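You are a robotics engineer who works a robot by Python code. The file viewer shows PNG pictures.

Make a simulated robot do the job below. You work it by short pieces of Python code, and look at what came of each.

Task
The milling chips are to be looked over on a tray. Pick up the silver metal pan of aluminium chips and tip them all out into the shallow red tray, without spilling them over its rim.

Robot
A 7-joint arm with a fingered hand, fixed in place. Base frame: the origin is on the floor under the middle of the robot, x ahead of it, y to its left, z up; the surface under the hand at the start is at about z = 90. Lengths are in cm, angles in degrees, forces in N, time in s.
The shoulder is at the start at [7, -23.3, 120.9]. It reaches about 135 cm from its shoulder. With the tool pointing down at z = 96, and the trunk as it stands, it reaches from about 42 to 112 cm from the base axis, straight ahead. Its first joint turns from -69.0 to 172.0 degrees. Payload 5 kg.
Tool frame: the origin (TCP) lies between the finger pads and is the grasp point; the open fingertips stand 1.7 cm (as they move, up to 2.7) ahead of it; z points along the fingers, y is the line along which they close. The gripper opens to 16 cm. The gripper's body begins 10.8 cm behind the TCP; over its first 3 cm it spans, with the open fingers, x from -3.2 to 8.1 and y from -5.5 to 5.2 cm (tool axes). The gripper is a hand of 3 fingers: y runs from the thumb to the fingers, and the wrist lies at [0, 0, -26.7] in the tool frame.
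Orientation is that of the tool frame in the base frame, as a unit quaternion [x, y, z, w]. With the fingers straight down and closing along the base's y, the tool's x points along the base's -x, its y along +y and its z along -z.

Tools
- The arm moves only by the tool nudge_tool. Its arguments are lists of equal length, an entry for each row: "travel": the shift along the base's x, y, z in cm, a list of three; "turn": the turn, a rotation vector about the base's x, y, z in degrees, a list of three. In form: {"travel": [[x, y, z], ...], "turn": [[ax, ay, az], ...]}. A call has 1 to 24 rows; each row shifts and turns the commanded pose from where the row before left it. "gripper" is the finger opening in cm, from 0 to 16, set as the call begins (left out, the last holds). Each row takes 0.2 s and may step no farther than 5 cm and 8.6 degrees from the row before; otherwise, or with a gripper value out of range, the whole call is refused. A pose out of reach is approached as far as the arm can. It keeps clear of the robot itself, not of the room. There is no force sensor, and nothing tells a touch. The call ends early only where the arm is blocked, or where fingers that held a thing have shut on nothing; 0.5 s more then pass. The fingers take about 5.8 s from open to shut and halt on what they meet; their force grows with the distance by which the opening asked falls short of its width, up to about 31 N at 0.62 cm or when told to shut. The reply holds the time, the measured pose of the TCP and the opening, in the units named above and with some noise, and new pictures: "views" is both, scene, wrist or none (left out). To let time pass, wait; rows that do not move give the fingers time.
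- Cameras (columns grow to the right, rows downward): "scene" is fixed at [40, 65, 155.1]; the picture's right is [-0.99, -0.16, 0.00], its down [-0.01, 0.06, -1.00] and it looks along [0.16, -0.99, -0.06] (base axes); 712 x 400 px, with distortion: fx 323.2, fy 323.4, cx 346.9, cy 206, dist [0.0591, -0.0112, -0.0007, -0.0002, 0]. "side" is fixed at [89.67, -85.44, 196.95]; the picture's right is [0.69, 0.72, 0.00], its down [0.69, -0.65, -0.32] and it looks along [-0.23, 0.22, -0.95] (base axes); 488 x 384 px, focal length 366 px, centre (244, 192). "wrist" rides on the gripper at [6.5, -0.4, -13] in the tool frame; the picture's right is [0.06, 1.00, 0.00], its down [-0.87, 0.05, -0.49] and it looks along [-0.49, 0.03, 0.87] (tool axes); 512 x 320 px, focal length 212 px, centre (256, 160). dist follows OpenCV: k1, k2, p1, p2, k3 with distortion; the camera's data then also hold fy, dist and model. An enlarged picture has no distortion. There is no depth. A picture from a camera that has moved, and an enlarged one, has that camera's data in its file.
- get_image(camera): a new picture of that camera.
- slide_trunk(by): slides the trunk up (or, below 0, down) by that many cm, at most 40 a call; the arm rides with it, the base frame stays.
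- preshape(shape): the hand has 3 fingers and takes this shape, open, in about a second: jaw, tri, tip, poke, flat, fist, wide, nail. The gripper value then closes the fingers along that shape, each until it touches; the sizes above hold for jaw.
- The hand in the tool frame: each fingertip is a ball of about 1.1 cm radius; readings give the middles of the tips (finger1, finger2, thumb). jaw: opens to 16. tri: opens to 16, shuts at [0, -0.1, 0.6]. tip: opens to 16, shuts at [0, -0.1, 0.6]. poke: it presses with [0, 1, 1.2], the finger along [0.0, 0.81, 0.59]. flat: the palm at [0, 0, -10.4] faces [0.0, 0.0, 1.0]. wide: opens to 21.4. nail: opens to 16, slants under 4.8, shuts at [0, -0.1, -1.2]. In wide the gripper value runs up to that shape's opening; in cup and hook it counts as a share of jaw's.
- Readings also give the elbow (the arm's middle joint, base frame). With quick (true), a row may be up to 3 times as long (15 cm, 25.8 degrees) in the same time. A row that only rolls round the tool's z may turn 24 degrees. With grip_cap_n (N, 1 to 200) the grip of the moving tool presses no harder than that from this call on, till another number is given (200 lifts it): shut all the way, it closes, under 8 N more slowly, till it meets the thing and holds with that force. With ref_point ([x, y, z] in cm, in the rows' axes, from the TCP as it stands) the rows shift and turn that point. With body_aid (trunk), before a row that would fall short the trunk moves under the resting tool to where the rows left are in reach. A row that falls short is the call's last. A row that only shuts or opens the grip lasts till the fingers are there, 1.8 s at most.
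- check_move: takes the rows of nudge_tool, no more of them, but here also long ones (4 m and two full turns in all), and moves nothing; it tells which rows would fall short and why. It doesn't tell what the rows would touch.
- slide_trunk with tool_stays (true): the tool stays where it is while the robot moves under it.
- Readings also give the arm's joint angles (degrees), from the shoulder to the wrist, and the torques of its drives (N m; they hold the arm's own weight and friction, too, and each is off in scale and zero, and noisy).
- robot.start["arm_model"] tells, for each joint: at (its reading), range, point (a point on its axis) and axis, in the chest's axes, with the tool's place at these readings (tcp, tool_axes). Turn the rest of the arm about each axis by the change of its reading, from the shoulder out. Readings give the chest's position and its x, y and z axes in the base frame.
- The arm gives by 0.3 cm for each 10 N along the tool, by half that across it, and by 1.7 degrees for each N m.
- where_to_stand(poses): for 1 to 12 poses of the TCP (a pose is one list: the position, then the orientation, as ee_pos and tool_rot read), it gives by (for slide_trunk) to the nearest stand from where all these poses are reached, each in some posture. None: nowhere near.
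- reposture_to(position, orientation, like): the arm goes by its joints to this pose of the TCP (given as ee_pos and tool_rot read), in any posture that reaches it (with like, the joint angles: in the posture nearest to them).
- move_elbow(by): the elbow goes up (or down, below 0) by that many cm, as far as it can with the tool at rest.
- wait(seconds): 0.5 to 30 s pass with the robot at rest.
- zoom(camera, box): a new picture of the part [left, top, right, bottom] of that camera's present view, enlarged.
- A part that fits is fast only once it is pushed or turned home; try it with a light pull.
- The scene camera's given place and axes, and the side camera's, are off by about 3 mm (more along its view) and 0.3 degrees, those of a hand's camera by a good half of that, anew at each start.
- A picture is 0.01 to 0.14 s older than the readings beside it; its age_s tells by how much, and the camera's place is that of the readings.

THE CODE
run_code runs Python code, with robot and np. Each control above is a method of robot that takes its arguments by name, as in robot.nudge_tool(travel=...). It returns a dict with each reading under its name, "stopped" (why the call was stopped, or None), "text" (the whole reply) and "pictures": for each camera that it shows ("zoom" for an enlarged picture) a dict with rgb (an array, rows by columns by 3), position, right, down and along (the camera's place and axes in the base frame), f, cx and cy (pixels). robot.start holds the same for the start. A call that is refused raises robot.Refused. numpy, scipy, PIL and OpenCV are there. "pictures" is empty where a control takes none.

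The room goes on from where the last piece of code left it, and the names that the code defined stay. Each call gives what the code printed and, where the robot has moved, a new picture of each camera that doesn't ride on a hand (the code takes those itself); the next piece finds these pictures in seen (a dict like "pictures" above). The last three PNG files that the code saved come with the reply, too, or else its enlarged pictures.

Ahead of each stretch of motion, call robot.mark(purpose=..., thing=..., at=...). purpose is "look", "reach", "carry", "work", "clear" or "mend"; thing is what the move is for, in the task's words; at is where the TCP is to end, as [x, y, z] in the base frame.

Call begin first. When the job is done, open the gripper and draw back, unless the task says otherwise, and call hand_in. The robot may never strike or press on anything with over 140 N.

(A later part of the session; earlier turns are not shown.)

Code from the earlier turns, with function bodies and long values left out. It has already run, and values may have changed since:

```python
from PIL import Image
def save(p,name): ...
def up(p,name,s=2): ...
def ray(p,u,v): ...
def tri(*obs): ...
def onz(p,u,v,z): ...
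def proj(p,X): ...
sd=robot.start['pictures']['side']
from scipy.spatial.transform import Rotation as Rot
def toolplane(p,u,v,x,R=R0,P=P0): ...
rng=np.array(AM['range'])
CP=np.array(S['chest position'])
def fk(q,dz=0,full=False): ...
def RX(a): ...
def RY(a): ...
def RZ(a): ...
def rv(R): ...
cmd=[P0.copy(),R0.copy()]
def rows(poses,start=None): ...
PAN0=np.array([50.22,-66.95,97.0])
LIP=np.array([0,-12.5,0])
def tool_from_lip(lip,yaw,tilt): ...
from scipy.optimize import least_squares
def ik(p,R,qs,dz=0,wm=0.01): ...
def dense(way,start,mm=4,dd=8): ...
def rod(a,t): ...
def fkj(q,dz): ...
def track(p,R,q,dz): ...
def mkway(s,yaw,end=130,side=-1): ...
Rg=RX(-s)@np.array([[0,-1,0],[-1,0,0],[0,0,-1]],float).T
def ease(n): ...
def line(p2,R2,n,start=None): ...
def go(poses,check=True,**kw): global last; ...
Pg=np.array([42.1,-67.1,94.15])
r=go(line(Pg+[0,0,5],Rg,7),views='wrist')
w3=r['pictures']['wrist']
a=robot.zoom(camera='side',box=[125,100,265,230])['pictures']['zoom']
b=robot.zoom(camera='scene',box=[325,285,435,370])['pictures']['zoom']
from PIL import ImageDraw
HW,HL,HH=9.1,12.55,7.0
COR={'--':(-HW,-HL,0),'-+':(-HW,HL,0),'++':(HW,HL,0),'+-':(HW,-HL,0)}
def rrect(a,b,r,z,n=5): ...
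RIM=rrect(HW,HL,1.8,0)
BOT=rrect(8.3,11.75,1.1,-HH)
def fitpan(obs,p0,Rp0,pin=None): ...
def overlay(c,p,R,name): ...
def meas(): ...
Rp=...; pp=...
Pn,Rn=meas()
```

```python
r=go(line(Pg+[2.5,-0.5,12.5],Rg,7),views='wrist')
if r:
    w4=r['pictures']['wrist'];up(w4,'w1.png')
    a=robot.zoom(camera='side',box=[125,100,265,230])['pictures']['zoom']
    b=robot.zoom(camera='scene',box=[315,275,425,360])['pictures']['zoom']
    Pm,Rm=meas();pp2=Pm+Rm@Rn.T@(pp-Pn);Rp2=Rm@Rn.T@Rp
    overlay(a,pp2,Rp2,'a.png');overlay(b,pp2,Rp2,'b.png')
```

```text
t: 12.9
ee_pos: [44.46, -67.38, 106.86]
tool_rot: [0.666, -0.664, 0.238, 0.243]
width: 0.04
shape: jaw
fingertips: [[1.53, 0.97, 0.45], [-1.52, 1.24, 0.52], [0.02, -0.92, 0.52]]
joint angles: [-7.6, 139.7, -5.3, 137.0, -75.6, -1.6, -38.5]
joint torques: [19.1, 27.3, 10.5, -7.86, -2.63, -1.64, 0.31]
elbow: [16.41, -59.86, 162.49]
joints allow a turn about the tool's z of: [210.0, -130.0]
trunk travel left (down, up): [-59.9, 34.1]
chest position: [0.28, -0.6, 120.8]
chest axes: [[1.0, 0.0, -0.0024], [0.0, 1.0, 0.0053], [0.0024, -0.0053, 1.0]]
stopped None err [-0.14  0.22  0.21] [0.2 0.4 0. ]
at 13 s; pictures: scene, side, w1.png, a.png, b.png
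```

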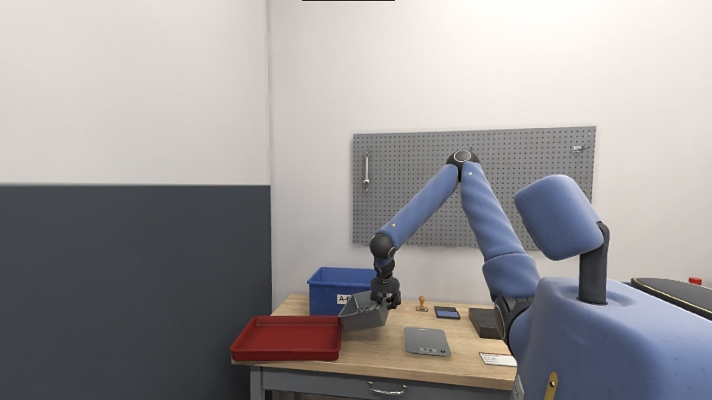

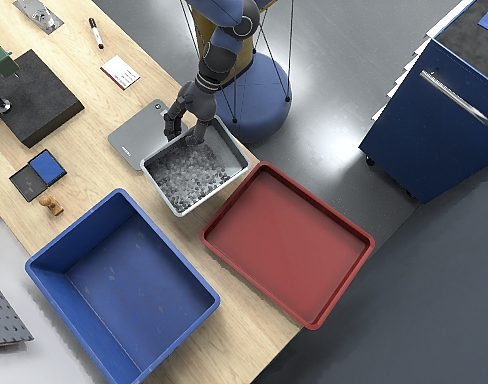

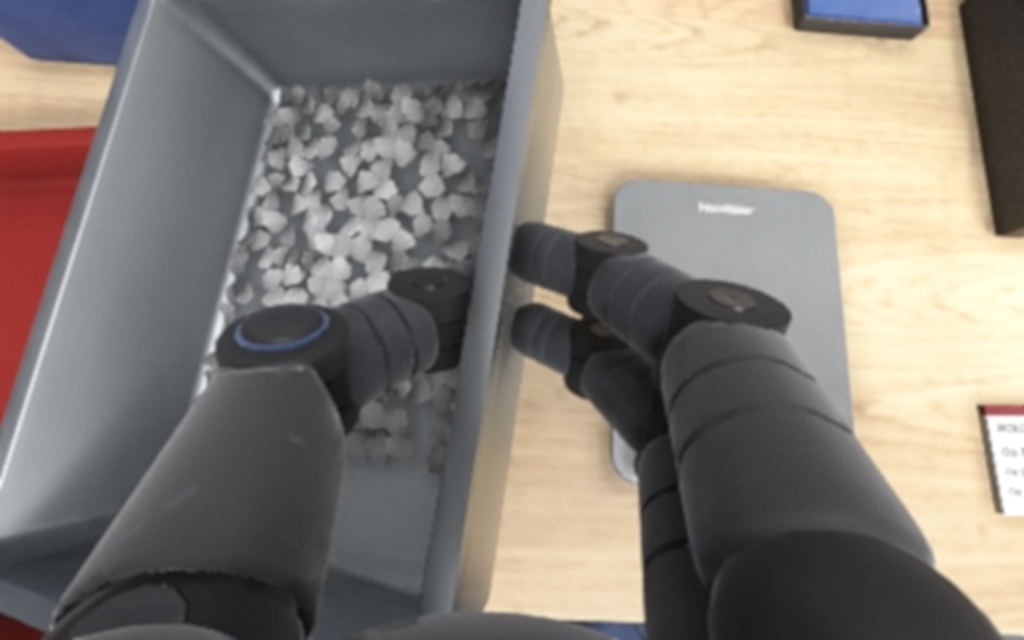

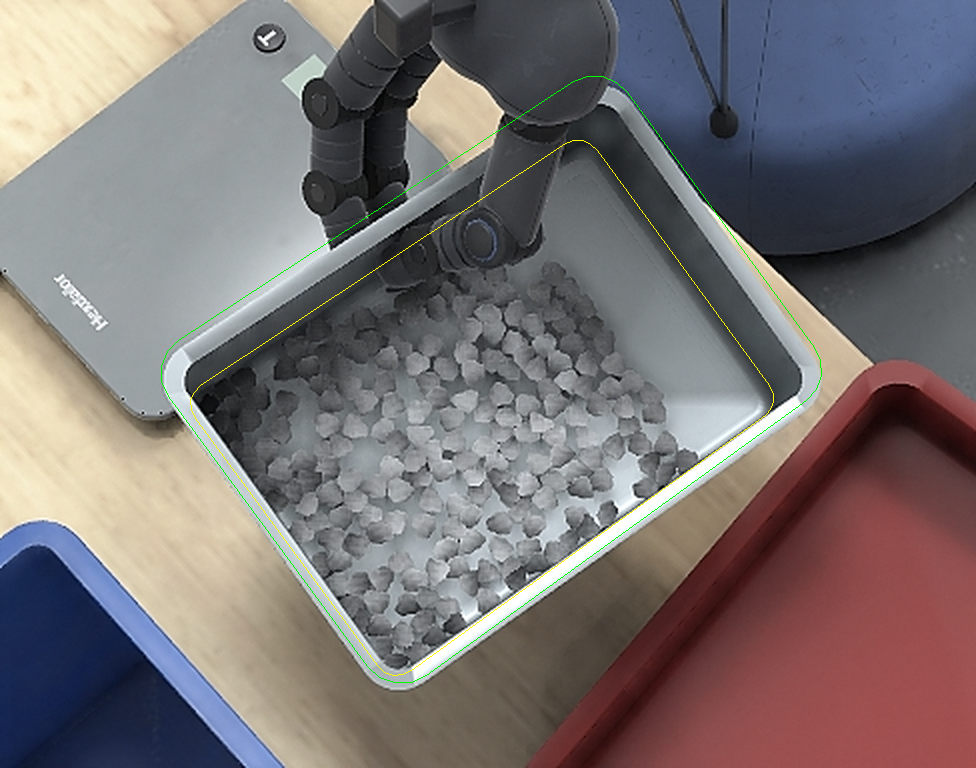

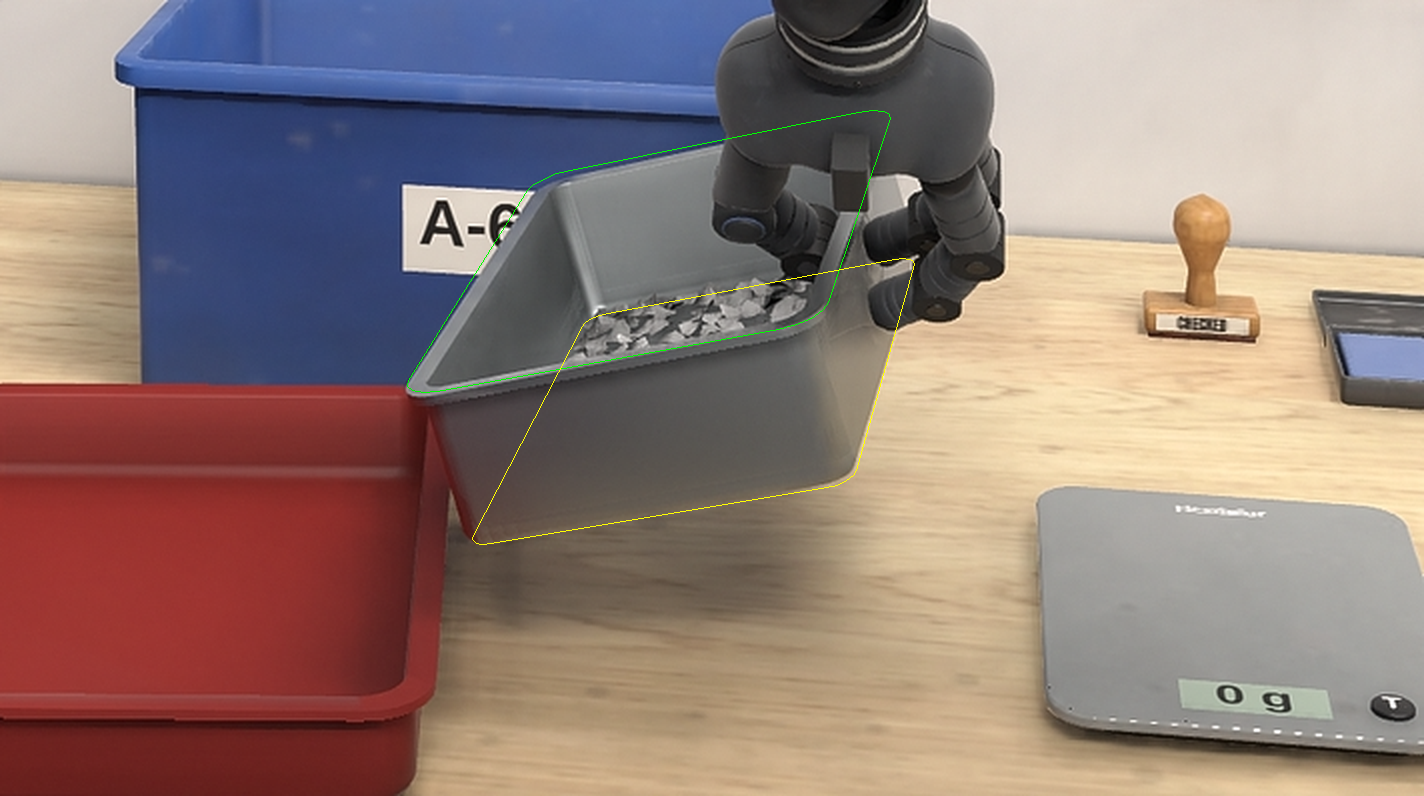

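```python
from scipy.interpolate import PchipInterpolator
TIP_T=np.array([0,0.1,0.5]);TIP_P=np.array([-8.3,-0.4,-3.15]);OFF=np.array([-0.13,0.18,0.17])
KX,KZ,SY=-21.5,9.5,1.0
def sag(Rt):
    g=Rt.T@[0,0,-1.];return np.array([KX*g[2],SY,KZ*g[0]])
def RV(v):return Rot.from_rotvec(np.radians(v)).as_matrix()
def pan_of(P,Rt,sg=None):
    Rp=Rt@RV(sag(Rt) if sg is None else sg)@Rg.T
    return P+OFF+Rt@TIP_T-Rp@TIP_P,Rp
def tool_of(pc,Rp):
    Rt=Rp@Rg
    for i in range(12):Rt=Rp@Rg@RV(sag(Rt)).T
    return pc+Rp@TIP_P-Rt@TIP_T-OFF,Rt
def panR(yaw,roll,tilt):return RZ(yaw)@RY(roll)@RX(tilt)
def state(pc,Rp):return np.r_[pc+Rp@LIP,Rot.from_matrix(Rp).as_euler('ZYX',degrees=True)]
def from_state(x):
    Rp=panR(*x[3:]);return tool_of(x[:3]-Rp@LIP,Rp)
TC=np.array([83.1,-62.7,0]);TR=RZ(7.8)
def edgepts(M,n=8):
    M=np.r_[M,M[:1]];return np.concatenate([np.linspace(M[i],M[i+1],n if np.linalg.norm(M[i]-M[i+1])>3 else 1,endpoint=False) for i in range(len(M)-1)])
PANPTS=np.r_[edgepts(RIM,16),edgepts(BOT,16),edgepts(BOT+[0,0,3.5],16),np.array([[x,y,-7] for x in np.linspace(-8,8,12) for y in np.linspace(-11,11,16)])]
def clear(X):
    L=(X-TC)@TR;din=np.minimum(19.5-np.abs(L[:,0]),14.7-np.abs(L[:,1]))
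    h=np.where(din>0,din,np.maximum(0,-din-1.3));rim=np.hypot(h,np.maximum(0,X[:,2]-94.6)).min()
    d=np.maximum(0,np.maximum(np.array([44,-118,90])-X,X-np.array([84,-86.4,108.7])))
    return round(rim,1),round(X[:,2].min()-90.4,1),round(np.linalg.norm(d,axis=1).min(),1)
def report(poses,every=1):
    q=np.array(last['joint angles'],float);dz=last['chest position'][2]-CP[2]
    T,U=rows(poses)
    for i,(P,Rt) in enumerate(poses):
        q,e,J=track(P,Rt,q,dz);pc,Rp=pan_of(P,Rt)
        arm=np.r_[np.linspace(J[3],J[4],10),np.linspace(J[4],J[5],4),np.linspace(J[5],P-10*Rt[:,2],5)]
        if i%every==0 or i==len(poses)-1:print(i,P.round(1),state(pc,Rp).round(0),'pan',clear(pc+PANPTS@Rp.T),'arm',clear(arm),'cam',clear((P+Rt@[8.3,0,-13])[None])[0],q.round(0),round(e,1),'step',np.linalg.norm(T[i]).round(1),np.linalg.norm(U[i]).round(1))
np.set_printoptions(suppress=True,linewidth=200,legacy='1.25')
x0=state(*pan_of(*cmd));print(x0.round(1))
keys=np.array([x0,[66,-73.5,106.5,-25,8,10],[78,-66.5,101.5,-46,3,38],[82,-63,97.5,-55,2,68]])
f=PchipInterpolator([0,.36,.72,1],keys)
carry=[from_state(f(u)) for u in ease(24)]
keys2=np.array([keys[-1],[83,-62.3,95.3,-58,1,95],[85,-61.3,94.8,-60,0,115],[88,-59.7,94.8,-62,0,135]])
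f2=PchipInterpolator([0,.4,.7,1],keys2)
pour=[from_state(f2(u)) for u in np.linspace(0,1,13)[1:]]
report(carry+pour,2)
T,U=rows(carry[1::2]+pour);print(robot.check_move(travel=T,turn=U)['text'])
```

```text
[ 52.  -80.6 107.5  -6.2  16.5  -1.9]
0 [ 44.8 -67.5 106.6] [ 52. -81. 107.  -6.  16.  -2.] pan (3.3, 7.3, 5.0) arm (25.9, 23.9, 26.0) cam 32.5 [ -8. 139.  -6. 136. -75.  -2. -39.] 0.0 step 0.3 0.3
2 [ 46.7 -66.6 106.6] [ 54. -80. 107.  -8.  15.  -1.] pan (3.4, 7.6, 5.5) arm (24.7, 23.9, 26.8) cam 31.5 [-11. 140.  -3. 134. -75.  -1. -36.] 0.0 step 1.3 1.3
4 [ 50.2 -64.8 106.5] [ 56. -79. 107. -11.  14.   0.] pan (4.0, 8.2, 6.4) arm (22.7, 24.0, 28.3) cam 30.0 [-15. 141.   1. 131. -74.   2. -32.] 0.0 step 2.2 2.3
6 [ 55.2 -62.5 106.6] [ 60. -77. 107. -16.  11.   3.] pan (4.3, 8.4, 7.6) arm (20.9, 24.3, 30.4) cam 28.4 [-20. 143.   6. 126. -73.   7. -27.] 0.0 step 2.9 3.3
8 [ 61.2 -59.8 106.8] [ 64. -75. 107. -22.   9.   8.] pan (5.1, 8.4, 9.0) arm (20.6, 24.8, 32.7) cam 27.6 [-25. 145.  11. 119. -72.  12. -21.] 0.0 step 3.4 4.2
10 [ 68.  -57.  107.1] [ 69. -72. 106. -29.   7.  14.] pan (5.4, 8.1, 10.6) arm (21.5, 25.5, 34.8) cam 27.5 [-29. 146.  15. 111. -70.  17. -16.] 0.0 step 3.7 5.3
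12 [ 74.9 -54.6 107.1] [ 74. -69. 104. -38.   5.  24.] pan (7.3, 7.0, 12.2) arm (21.9, 26.0, 36.2) cam 27.4 [-33. 145.  19. 103. -67.  19.  -9.] 0.0 step 3.6 6.5
14 [ 80.  -53.1 107.2] [ 77. -67. 102. -45.   3.  35.] pan (8.2, 5.9, 13.7) arm (22.2, 26.3, 36.7) cam 26.2 [-34. 142.  23.  99. -62.  19.  -1.] 0.0 step 2.3 6.1
16 [ 82.5 -52.4 107.5] [ 80. -65. 100. -49.   3.  46.] pan (6.8, 5.3, 14.9) arm (22.5, 26.6, 36.4) cam 25.1 [-34. 136.  25. 100. -58.  15.   4.] 0.0 step 1.1 5.4
18 [ 83.5 -52.3 107.9] [ 81. -64.  99. -52.   2.  56.] pan (5.6, 5.0, 15.8) arm (22.6, 26.6, 35.7) cam 23.8 [-32. 130.  26. 102. -53.  11.   7.] 0.0 step 0.4 4.7
20 [ 83.6 -52.4 108.1] [ 82. -63.  98. -54.   2.  63.] pan (5.0, 4.9, 16.4) arm (22.5, 26.3, 34.9) cam 22.7 [-30. 125.  27. 105. -49.   7.   8.] 0.0 step 0.1 3.3
22 [ 83.5 -52.5 108.1] [ 82. -63.  98. -55.   2.  67.] pan (4.7, 4.9, 16.6) arm (22.3, 26.1, 34.4) cam 22.0 [-29. 122.  27. 106. -47.   5.   8.] 0.0 step 0.1 1.5
24 [ 82.8 -53.  108.1] [ 82. -63.  97. -56.   2.  74.] pan (4.7, 5.0, 16.6) arm (22.0, 25.6, 33.2) cam 20.2 [-27. 116.  26. 109. -45.   3.   6.] 0.0 step 0.9 5.5
26 [ 81.4 -54.  108. ] [ 82. -63.  96. -57.   1.  85.] pan (4.7, 5.2, 16.6) arm (21.2, 24.3, 30.9) cam 16.9 [-23. 105.  25. 112. -40.  -1.   0.] 0.0 step 0.8 5.5
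28 [ 80.1 -54.8 107.9] [ 83. -62.  95. -58.   1.  96.] pan (5.0, 4.7, 15.6) arm (20.2, 22.7, 24.2) cam 13.6 [-18.  92.  24. 114. -37.  -2.  -8.] 0.0 step 0.8 5.5
30 [ 79.1 -55.4 107.5] [ 84. -62.  95. -59.   0. 107.] pan (5.3, 4.4, 14.4) arm (18.1, 20.6, 19.0) cam 10.2 [-16.  79.  26. 114. -34.  -0. -17.] 0.0 step 0.6 5.5
32 [ 78.5 -55.8 106.9] [ 85. -61.  95. -60.   0. 118.] pan (5.4, 4.4, 13.2) arm (15.0, 12.9, 15.8) cam 7.1 [-17.  70.  27. 113. -28.   5. -25.] 0.0 step 0.5 5.6
34 [ 78.2 -55.9 106. ] [ 87. -60.  95. -61.   0. 129.] pan (4.7, 4.4, 11.9) arm (11.2, 6.8, 14.9) cam 5.0 [-15.  64.  23. 110. -21.  13. -31.] 0.0 step 0.5 5.6
35 [ 78.3 -55.9 105.4] [ 88. -60.  95. -62.   0. 135.] pan (4.3, 4.4, 11.2) arm (8.9, 4.0, 14.9) cam 5.1 [-13.  61.  21. 109. -17.  18. -34.] 0.0 step 0.6 5.6
every row is in reach
fingertips at the last pose, as now bent (base frame): [[78.3, -54.7, 104.0], [77.7, -54.1, 106.9], [79.0, -56.2, 105.8]]
at 13 s; pictures: scene, side
```

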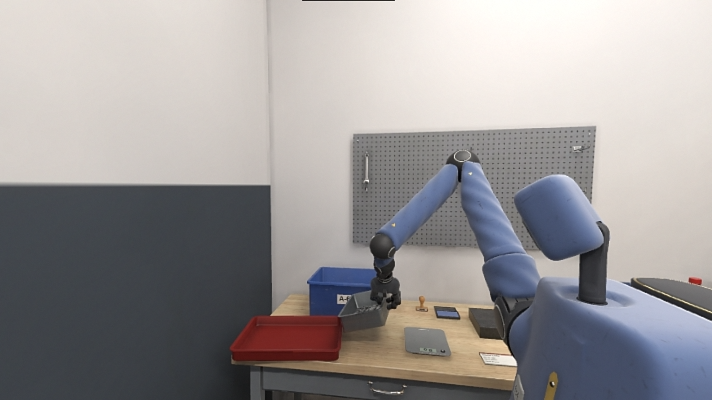

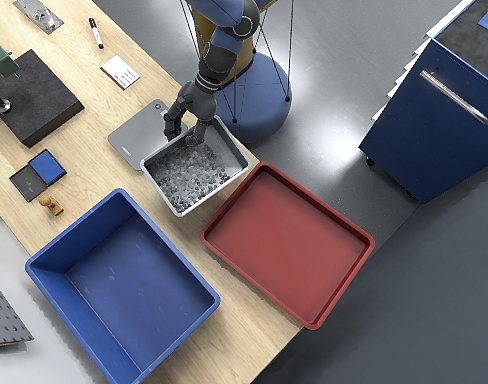

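```python
keys=np.array([x0,[67,-73,106.5,-25,8,9],[78.5,-66,102,-45,3,32],[82,-63,98.7,-53,2,55]])
f=PchipInterpolator([0,.38,.72,1],keys)
carry=[from_state(f(u)) for u in ease(24)]
report(carry,3)
robot.mark(purpose='carry',thing='silver metal pan',at=carry[-1][0].round(1).tolist())
r=go(carry,views='wrist')
def look(sb=[175,130,385,340],cb=[220,265,380,370]):
    global a,b,wl
    wl=last['pictures']['wrist'];up(wl,'w1.png')
    a=robot.zoom(camera='side',box=sb)['pictures']['zoom']
    b=robot.zoom(camera='scene',box=cb)['pictures']['zoom']
    pc,Rp=pan_of(*cmd);overlay(a,pc,Rp,'a.png');overlay(b,pc,Rp,'b.png')
if r: look()
```

```text
0 [ 44.8 -67.5 106.6] [ 52. -81. 107.  -6.  16.  -2.] pan (3.3, 7.3, 5.0) arm (26.0, 23.9, 25.9) cam 32.5 [ -8. 139.  -6. 136. -75.  -2. -39.] 0.0 step 0.3 0.2
3 [ 48.2 -65.9 106.5] [ 55. -79. 107.  -9.  15.  -1.] pan (3.7, 7.8, 5.9) arm (23.7, 23.9, 27.5) cam 30.8 [-13. 141.  -1. 133. -75.   0. -34.] 0.0 step 1.7 1.6
6 [ 55.1 -62.5 106.5] [ 60. -77. 107. -15.  12.   2.] pan (4.3, 8.3, 7.7) arm (20.7, 24.1, 30.4) cam 28.3 [-20. 144.   6. 126. -74.   6. -27.] 0.0 step 2.9 3.1
9 [ 64.4 -58.3 106.7] [ 67. -73. 107. -24.   8.   9.] pan (5.5, 8.3, 10.0) arm (20.8, 24.8, 34.0) cam 27.3 [-28. 147.  13. 115. -72.  14. -19.] 0.0 step 3.5 4.2
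12 [ 75.2 -54.1 106.6] [ 74. -69. 104. -37.   5.  20.] pan (7.4, 7.1, 12.8) arm (21.1, 25.3, 37.1) cam 27.0 [-35. 147.  21. 102. -70.  19. -10.] 0.0 step 3.8 6.1
15 [ 82.  -51.7 106.6] [ 79. -66. 102. -46.   3.  34.] pan (7.0, 5.5, 15.0) arm (21.5, 25.7, 38.1) cam 25.4 [-38. 144.  25.  97. -64.  19.   0.] 0.0 step 1.6 4.7
18 [ 84.5 -51.  107. ] [ 81. -64. 100. -51.   2.  46.] pan (5.5, 4.9, 16.4) arm (21.9, 26.1, 37.8) cam 24.3 [-37. 138.  28.  98. -59.  15.   6.] 0.0 step 0.5 3.6
21 [ 84.8 -51.  107.3] [ 82. -63.  99. -53.   2.  53.] pan (4.7, 4.7, 17.0) arm (22.0, 26.2, 37.2) cam 23.4 [-35. 133.  29. 100. -55.  11.   8.] 0.0 step 0.1 1.8
23 [ 84.8 -51.1 107.4] [ 82. -63.  99. -53.   2.  55.] pan (4.6, 4.7, 17.0) arm (22.0, 26.1, 37.0) cam 23.2 [-35. 132.  29. 101. -54.  10.   8.] 0.0 step 0.0 0.4
t: 17.8
ee_pos: [84.64, -50.96, 107.6]
tool_rot: [-0.309, 0.928, -0.102, 0.18]
width: 0.08
shape: jaw
fingertips: [[1.42, 1.1, 0.5], [-1.53, 1.14, 0.57], [0.02, -0.92, 0.52]]
joint angles: [-36.1, 129.9, 33.5, 101.8, -58.4, 9.0, 7.5]
joint torques: [40.5, 22.72, 18.98, -9.47, 1.0, -1.69, 0.06]
elbow: [31.77, -65.0, 149.6]
joints allow a turn about the tool's z of: [170.0, -190.0]
trunk travel left (down, up): [-59.9, 34.1]
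chest position: [0.51, -0.67, 120.89]
chest axes: [[1.0, 0.0001, -0.004], [-0.0001, 1.0, 0.0057], [0.004, -0.0057, 1.0]]
stopped None err [-0.13  0.13  0.19] [ 0.2 -0.   0.2]
at 18 s; pictures: scene, side, w1.png, a.png, b.png
```

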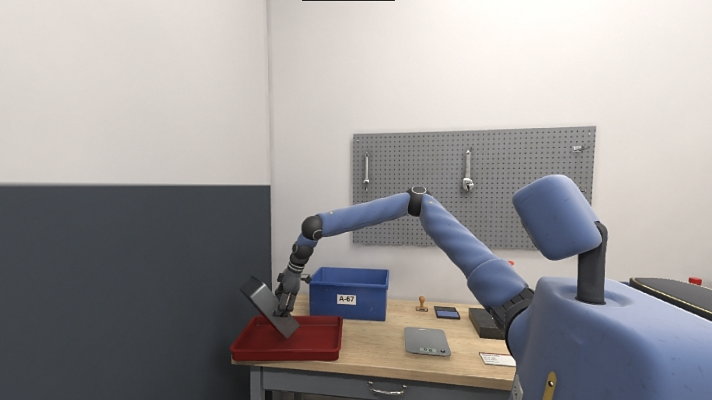

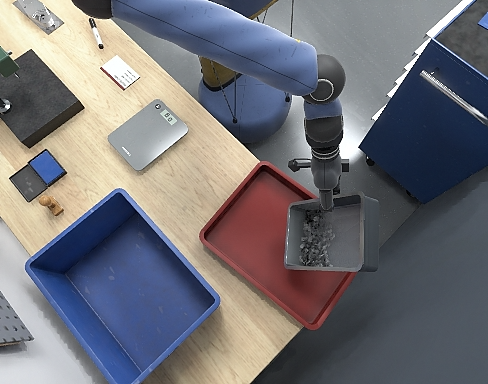

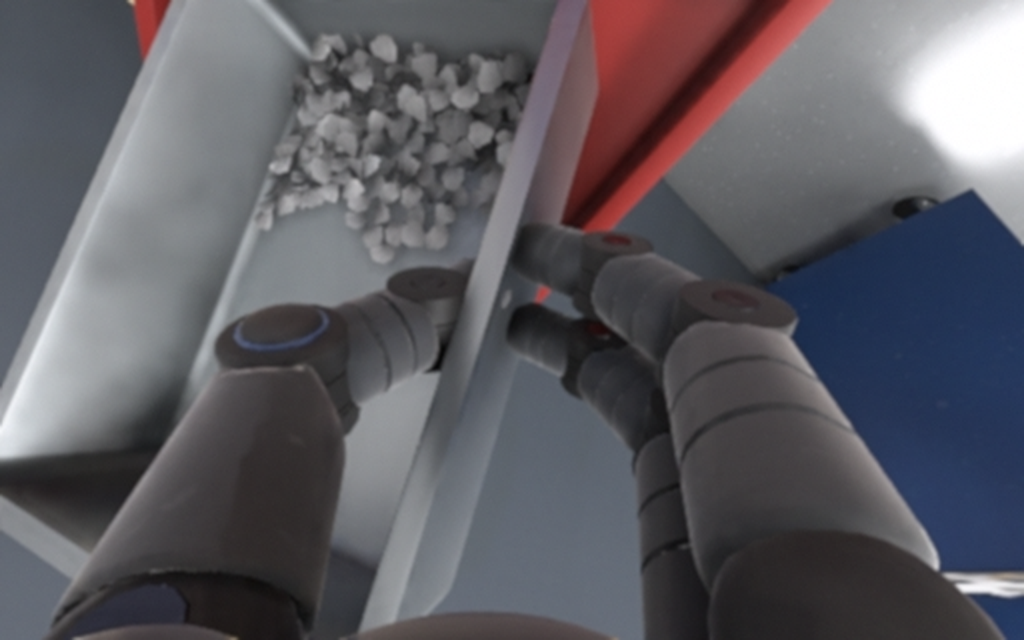

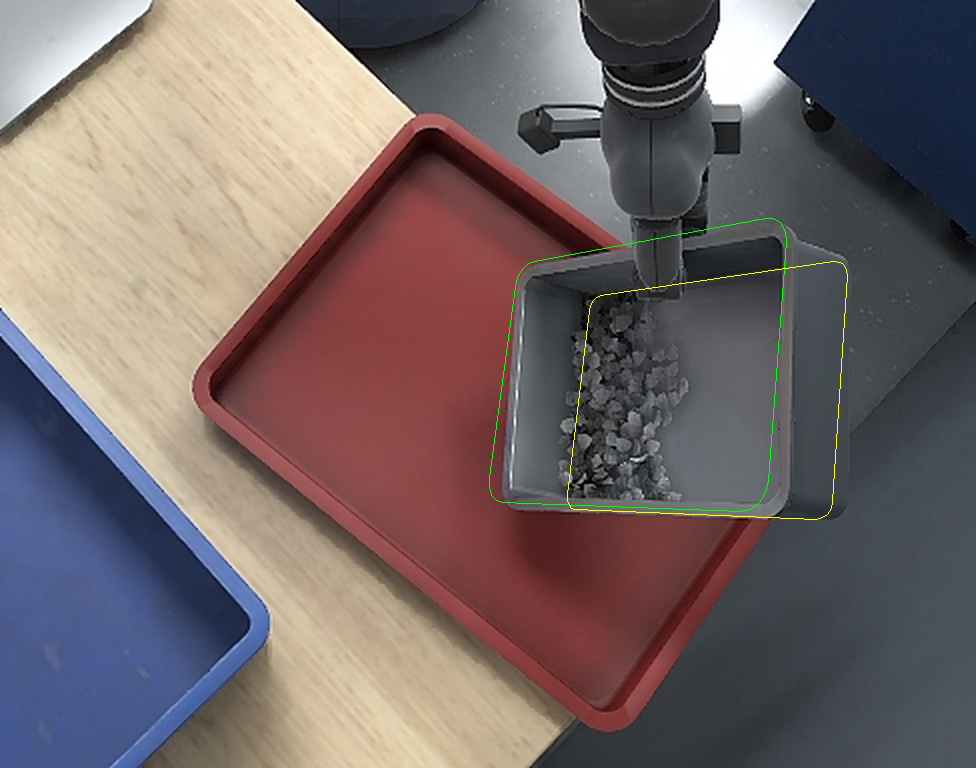

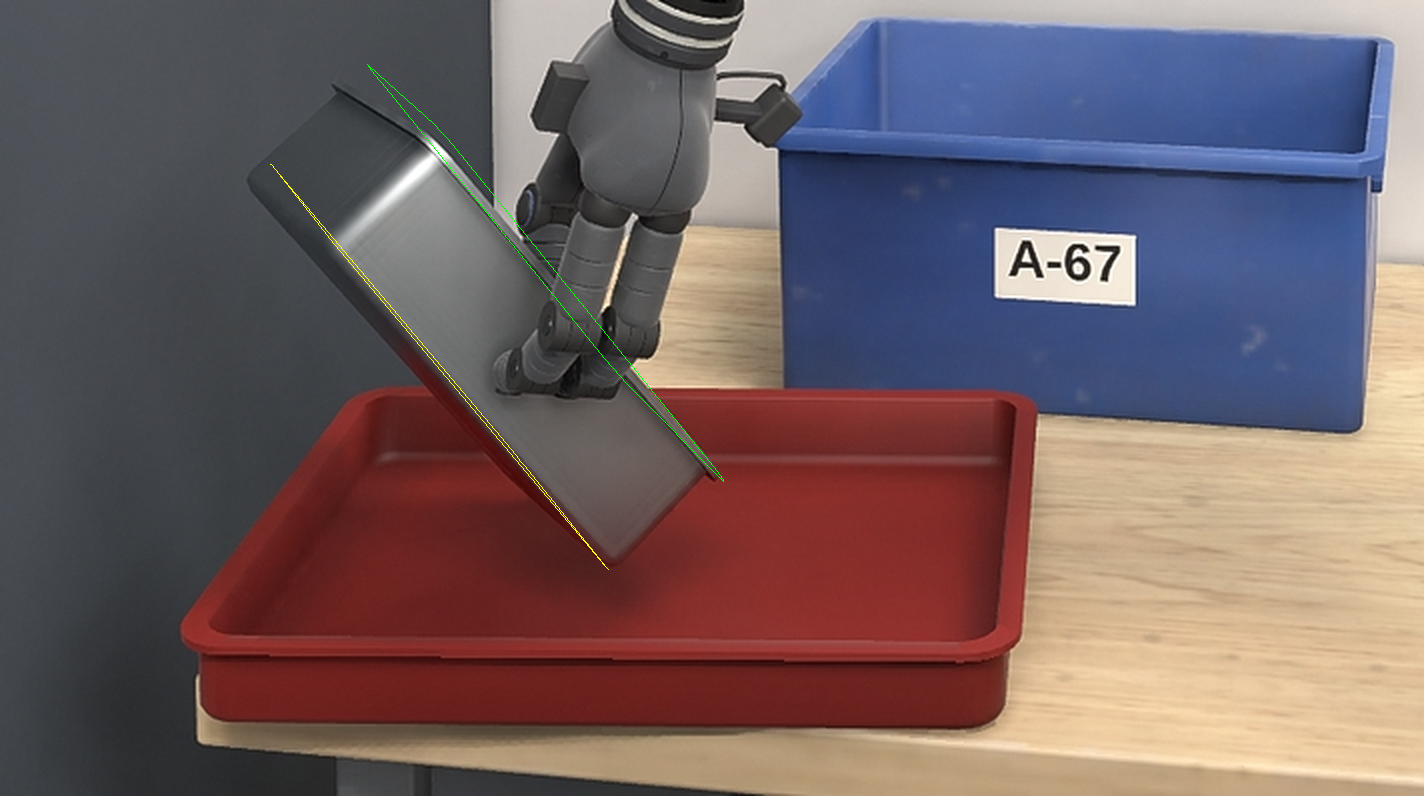

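```python
Pn,Rn=meas()
pp,Rp=fitpan([(a,'--',520,270),(a,'-+',797,222),(a,'++',787,520),(a,'+-',501,509),(b,(-8.6,-12.1,0),713,476),(b,(8.6,12.1,0),333,85),(b,(-8,-11.5,-7),614,568)],*pan_of(*cmd),pin=(TIP_P,Pn+Rn@TIP_T))
print(state(pp,Rp).round(1),'sag',rv(Rn.T@Rp@Rg).round(1),'model',sag(Rn).round(1),'tips',(Rp.T@(Pn+Rn@TIP_T-pp)).round(2),clear(pp+PANPTS@Rp.T))
```

```text
res 0.42
[ 82.7 -62.9  98.5 -49.4   4.4  53.8] sag [-22.8   2.   -0.4] model [-19.7   1.    2.6] tips [-8.4  -0.54 -2.87] (4.5, 4.1, 17.7)
at 18 s; pictures: none, as the robot has not moved
```

```python
KX,KZ,SY=-24.5,7.0,2.0;TIP_P=np.array([-8.35,-0.5,-3.0])
x1=state(*pan_of(*cmd));print(x1.round(1))
keys2=np.array([x1,[83.3,-62.6,95.0,-55,2,84],[84.8,-61.9,94.2,-59,1,112]])
f2=PchipInterpolator([0,.5,1],keys2)
def trap(n,k=3):
    v=np.minimum(1,np.minimum(np.arange(1,n+1),np.arange(n,0,-1))/k);return np.cumsum(v)/v.sum()
pour=[from_state(f2(u)) for u in trap(22)]
report(pour,3)
robot.mark(purpose='work',thing='aluminium chips into the shallow red tray',at=pour[-1][0].round(1).tolist())
r=go(pour,views='wrist')
if r: look()
```

```text
[ 82.1 -62.8  98.5 -51.8   4.5  53.9]
0 [ 84.7 -51.2 107.4] [ 82. -63.  98. -52.   4.  55.] pan (4.4, 4.0, 17.4) arm (22.0, 26.1, 36.8) cam 23.0 [-37. 129.  33. 101. -57.   8.   7.] 0.0 step 0.1 1.0
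3 [ 84.1 -52.  107.3] [ 82. -63.  97. -53.   4.  63.] pan (4.2, 3.8, 17.3) arm (21.6, 25.5, 35.1) cam 21.7 [-35. 122.  33. 105. -53.   4.   7.] 0.0 step 0.4 3.0
6 [ 83.3 -52.8 107.1] [ 83. -63.  96. -54.   3.  72.] pan (4.1, 3.8, 17.2) arm (21.0, 24.6, 33.3) cam 19.5 [-32. 114.  33. 108. -48.   0.   4.] 0.0 step 0.4 3.0
9 [ 82.3 -53.7 107.1] [ 83. -63.  95. -55.   2.  81.] pan (4.2, 4.1, 17.1) arm (20.5, 23.7, 31.0) cam 16.9 [-31. 105.  33. 111. -43.  -2.   1.] 0.0 step 0.4 2.9
12 [ 81.4 -54.6 107.1] [ 84. -63.  95. -56.   2.  90.] pan (4.5, 4.1, 16.8) arm (20.1, 22.7, 26.3) cam 14.5 [-29.  97.  33. 112. -39.  -2.  -4.] 0.0 step 0.4 2.9
15 [ 80.4 -55.3 107. ] [ 84. -62.  94. -57.   1.  98.] pan (4.9, 3.8, 15.3) arm (19.4, 21.4, 22.2) cam 12.0 [-28.  89.  33. 113. -34.  -1.  -9.] 0.0 step 0.4 2.8
18 [ 79.5 -55.9 106.8] [ 84. -62.  94. -58.   1. 107.] pan (5.3, 3.7, 13.9) arm (17.6, 19.9, 18.7) cam 9.5 [-28.  82.  33. 113. -28.   2. -14.] 0.0 step 0.4 2.8
21 [ 78.9 -56.3 106.6] [ 85. -62.  94. -59.   1. 112.] pan (5.6, 3.6, 13.1) arm (16.1, 18.9, 17.0) cam 7.9 [-28.  79.  32. 113. -24.   4. -17.] 0.0 step 0.1 0.9
t: 22.7
ee_pos: [78.73, -56.16, 106.56]
tool_rot: [-0.22, 0.764, 0.091, 0.6]
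width: 0.0
shape: jaw
fingertips: [[1.5, 1.49, 0.63], [-1.53, 0.9, 0.48], [0.08, -0.82, 0.34]]
joint angles: [-28.6, 78.4, 33.5, 114.5, -24.1, 3.2, -16.4]
joint torques: [19.03, 37.03, 23.92, 4.53, 4.74, 0.06, -0.21]
elbow: [5.19, -78.86, 111.46]
joints allow a turn about the tool's z of: [200.0, -150.0]
trunk travel left (down, up): [-59.9, 34.1]
chest position: [0.33, -0.82, 120.93]
chest axes: [[1.0, 0.0, -0.0024], [0.0, 1.0, 0.0066], [0.0024, -0.0066, 1.0]]
stopped None err [-0.15  0.12 -0.01] [ 0.3 -0.2  0.1]
at 24 s; pictures: scene, side, w1.png, a.png, b.png
```

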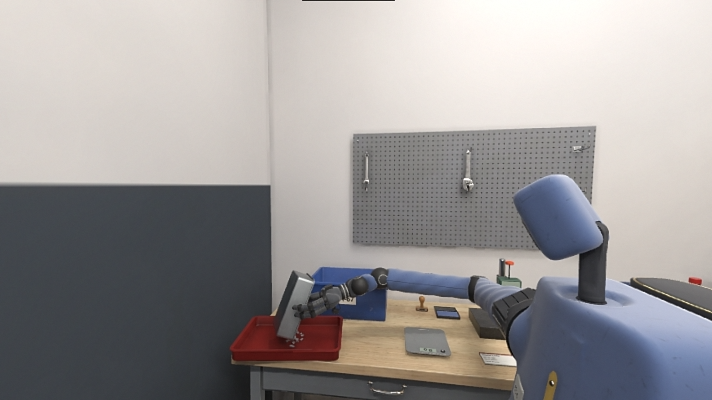

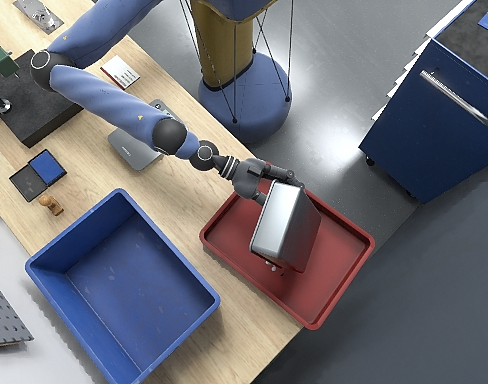

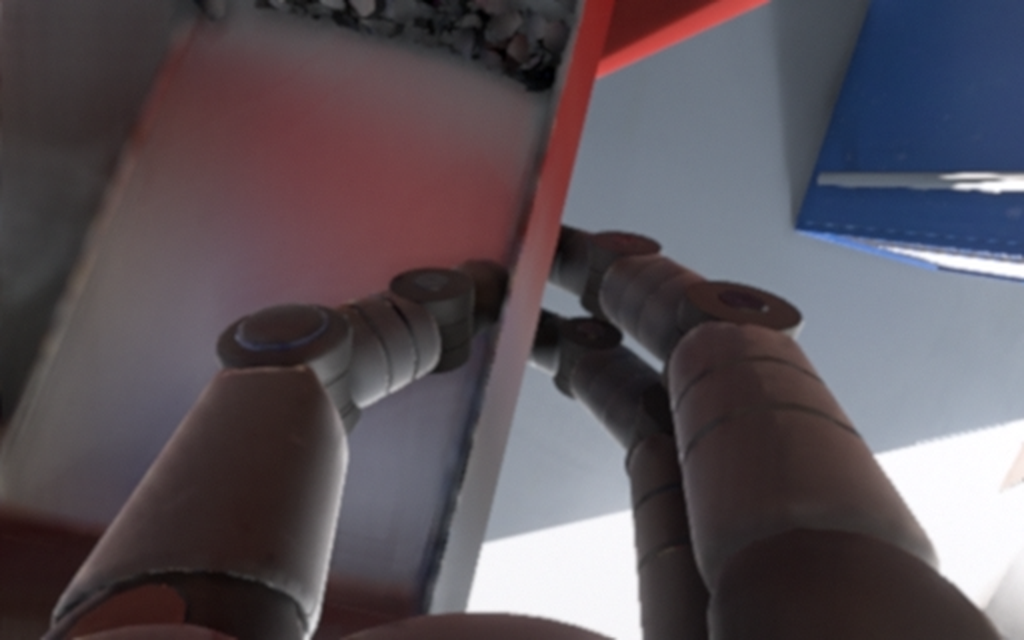

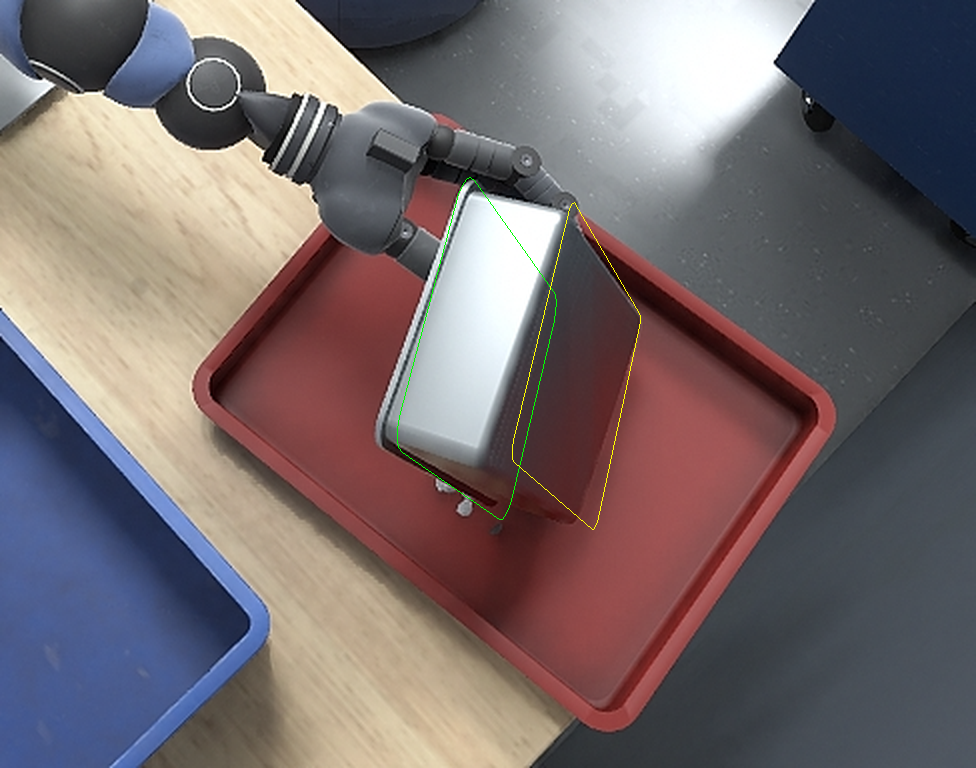

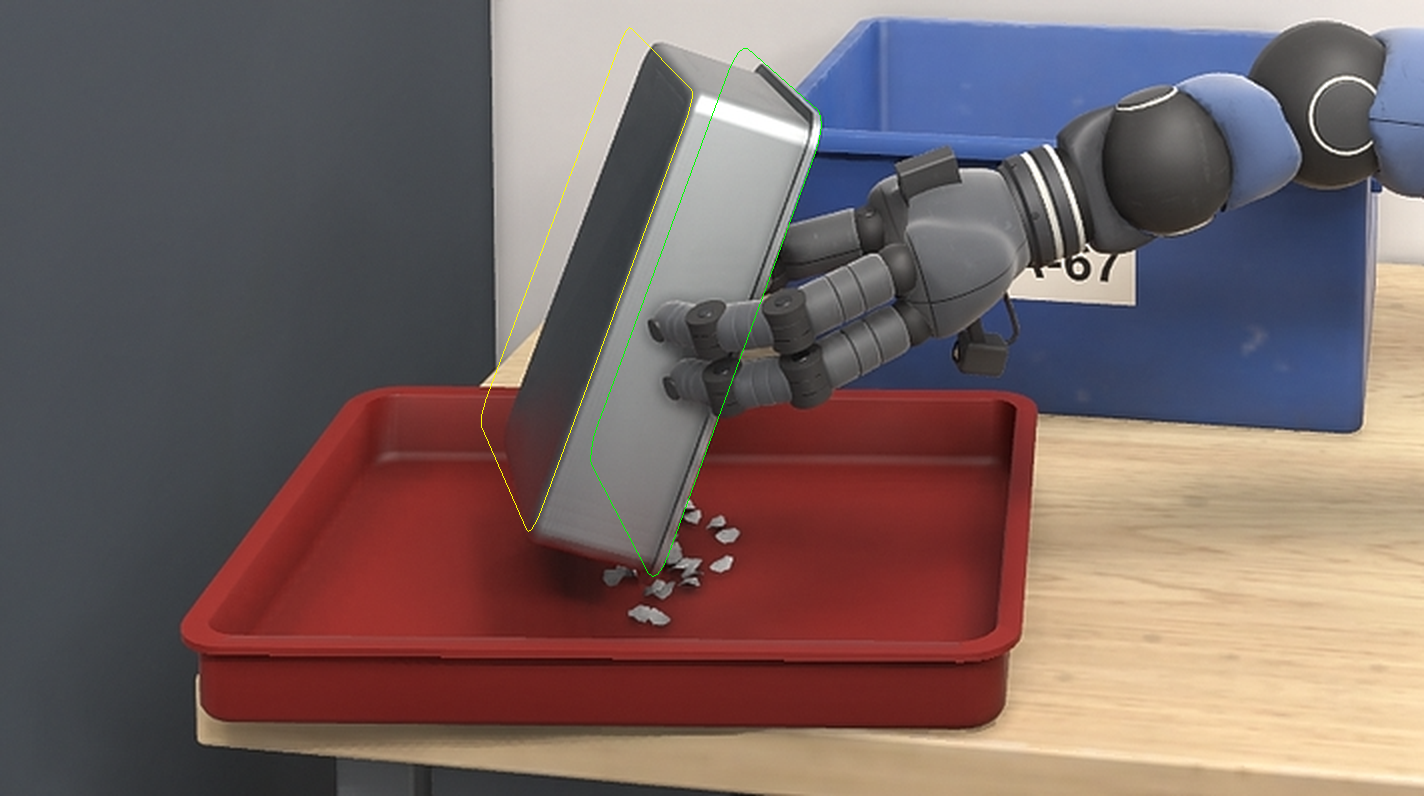

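```python
c1=robot.zoom(camera='side',box=[0,0,140,160])['pictures']['zoom'];up(c1,'c1.png')
c2=robot.zoom(camera='scene',box=[440,245,560,350])['pictures']['zoom'];up(c2,'c2.png')
im=Image.new('RGB',(1200,800));im.paste(Image.fromarray(sd['rgb'][0:200,0:150]).resize((600,800),Image.LANCZOS),(0,0));im.paste(Image.fromarray(seen['side']['rgb'][0:200,0:150]).resize((600,800),Image.LANCZOS),(600,0));im.save('cmp.png')
# self-motion of the arm at this pose and at further tilts
def selfmotion(P,Rt,q,dz=0,n=60,sgn=1):
    out=[];prev=None
    q,e,J=track(P,Rt,q,dz)
    for i in range(n):
        _,_,Jm,J=fkj(q,dz);nv=np.linalg.svd(Jm)[2][-1]
        if prev is None:
            if (fkj(q+nv,dz)[3][3,2]-J[3,2])*sgn<0:nv=-nv
        elif nv@prev<0:nv=-nv
        prev=nv;out.append((q.copy(),J[3].copy(),J[4].copy()))
        q2=q+nv*4
        if (q2<rng[:,0]).any() or (q2>rng[:,1]).any():break
        q,e,J=track(P,Rt,q2,dz)
    return out
qn=np.array(last['joint angles'],float)
for o in selfmotion(*cmd,qn)[::3]:print(*[x.round(0) for x in o])
```

```text
[-29.  79.  33. 113. -24.   4. -17.] [  6. -79. 112.] [ 47. -70. 116.]
[-38.  81.  39. 113. -20.   5. -15.] [  5. -79. 114.] [ 47. -70. 116.]
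[-47.  82.  46. 113. -17.   5. -14.] [  5. -79. 116.] [ 47. -70. 116.]
[-56.  83.  54. 113. -16.   5. -14.] [  5. -79. 117.] [ 47. -70. 116.]
[-65.  84.  62. 113. -14.   5. -13.] [  5. -80. 118.] [ 47. -70. 116.]
at 24 s; pictures: c1.png, c2.png, cmp.png
```

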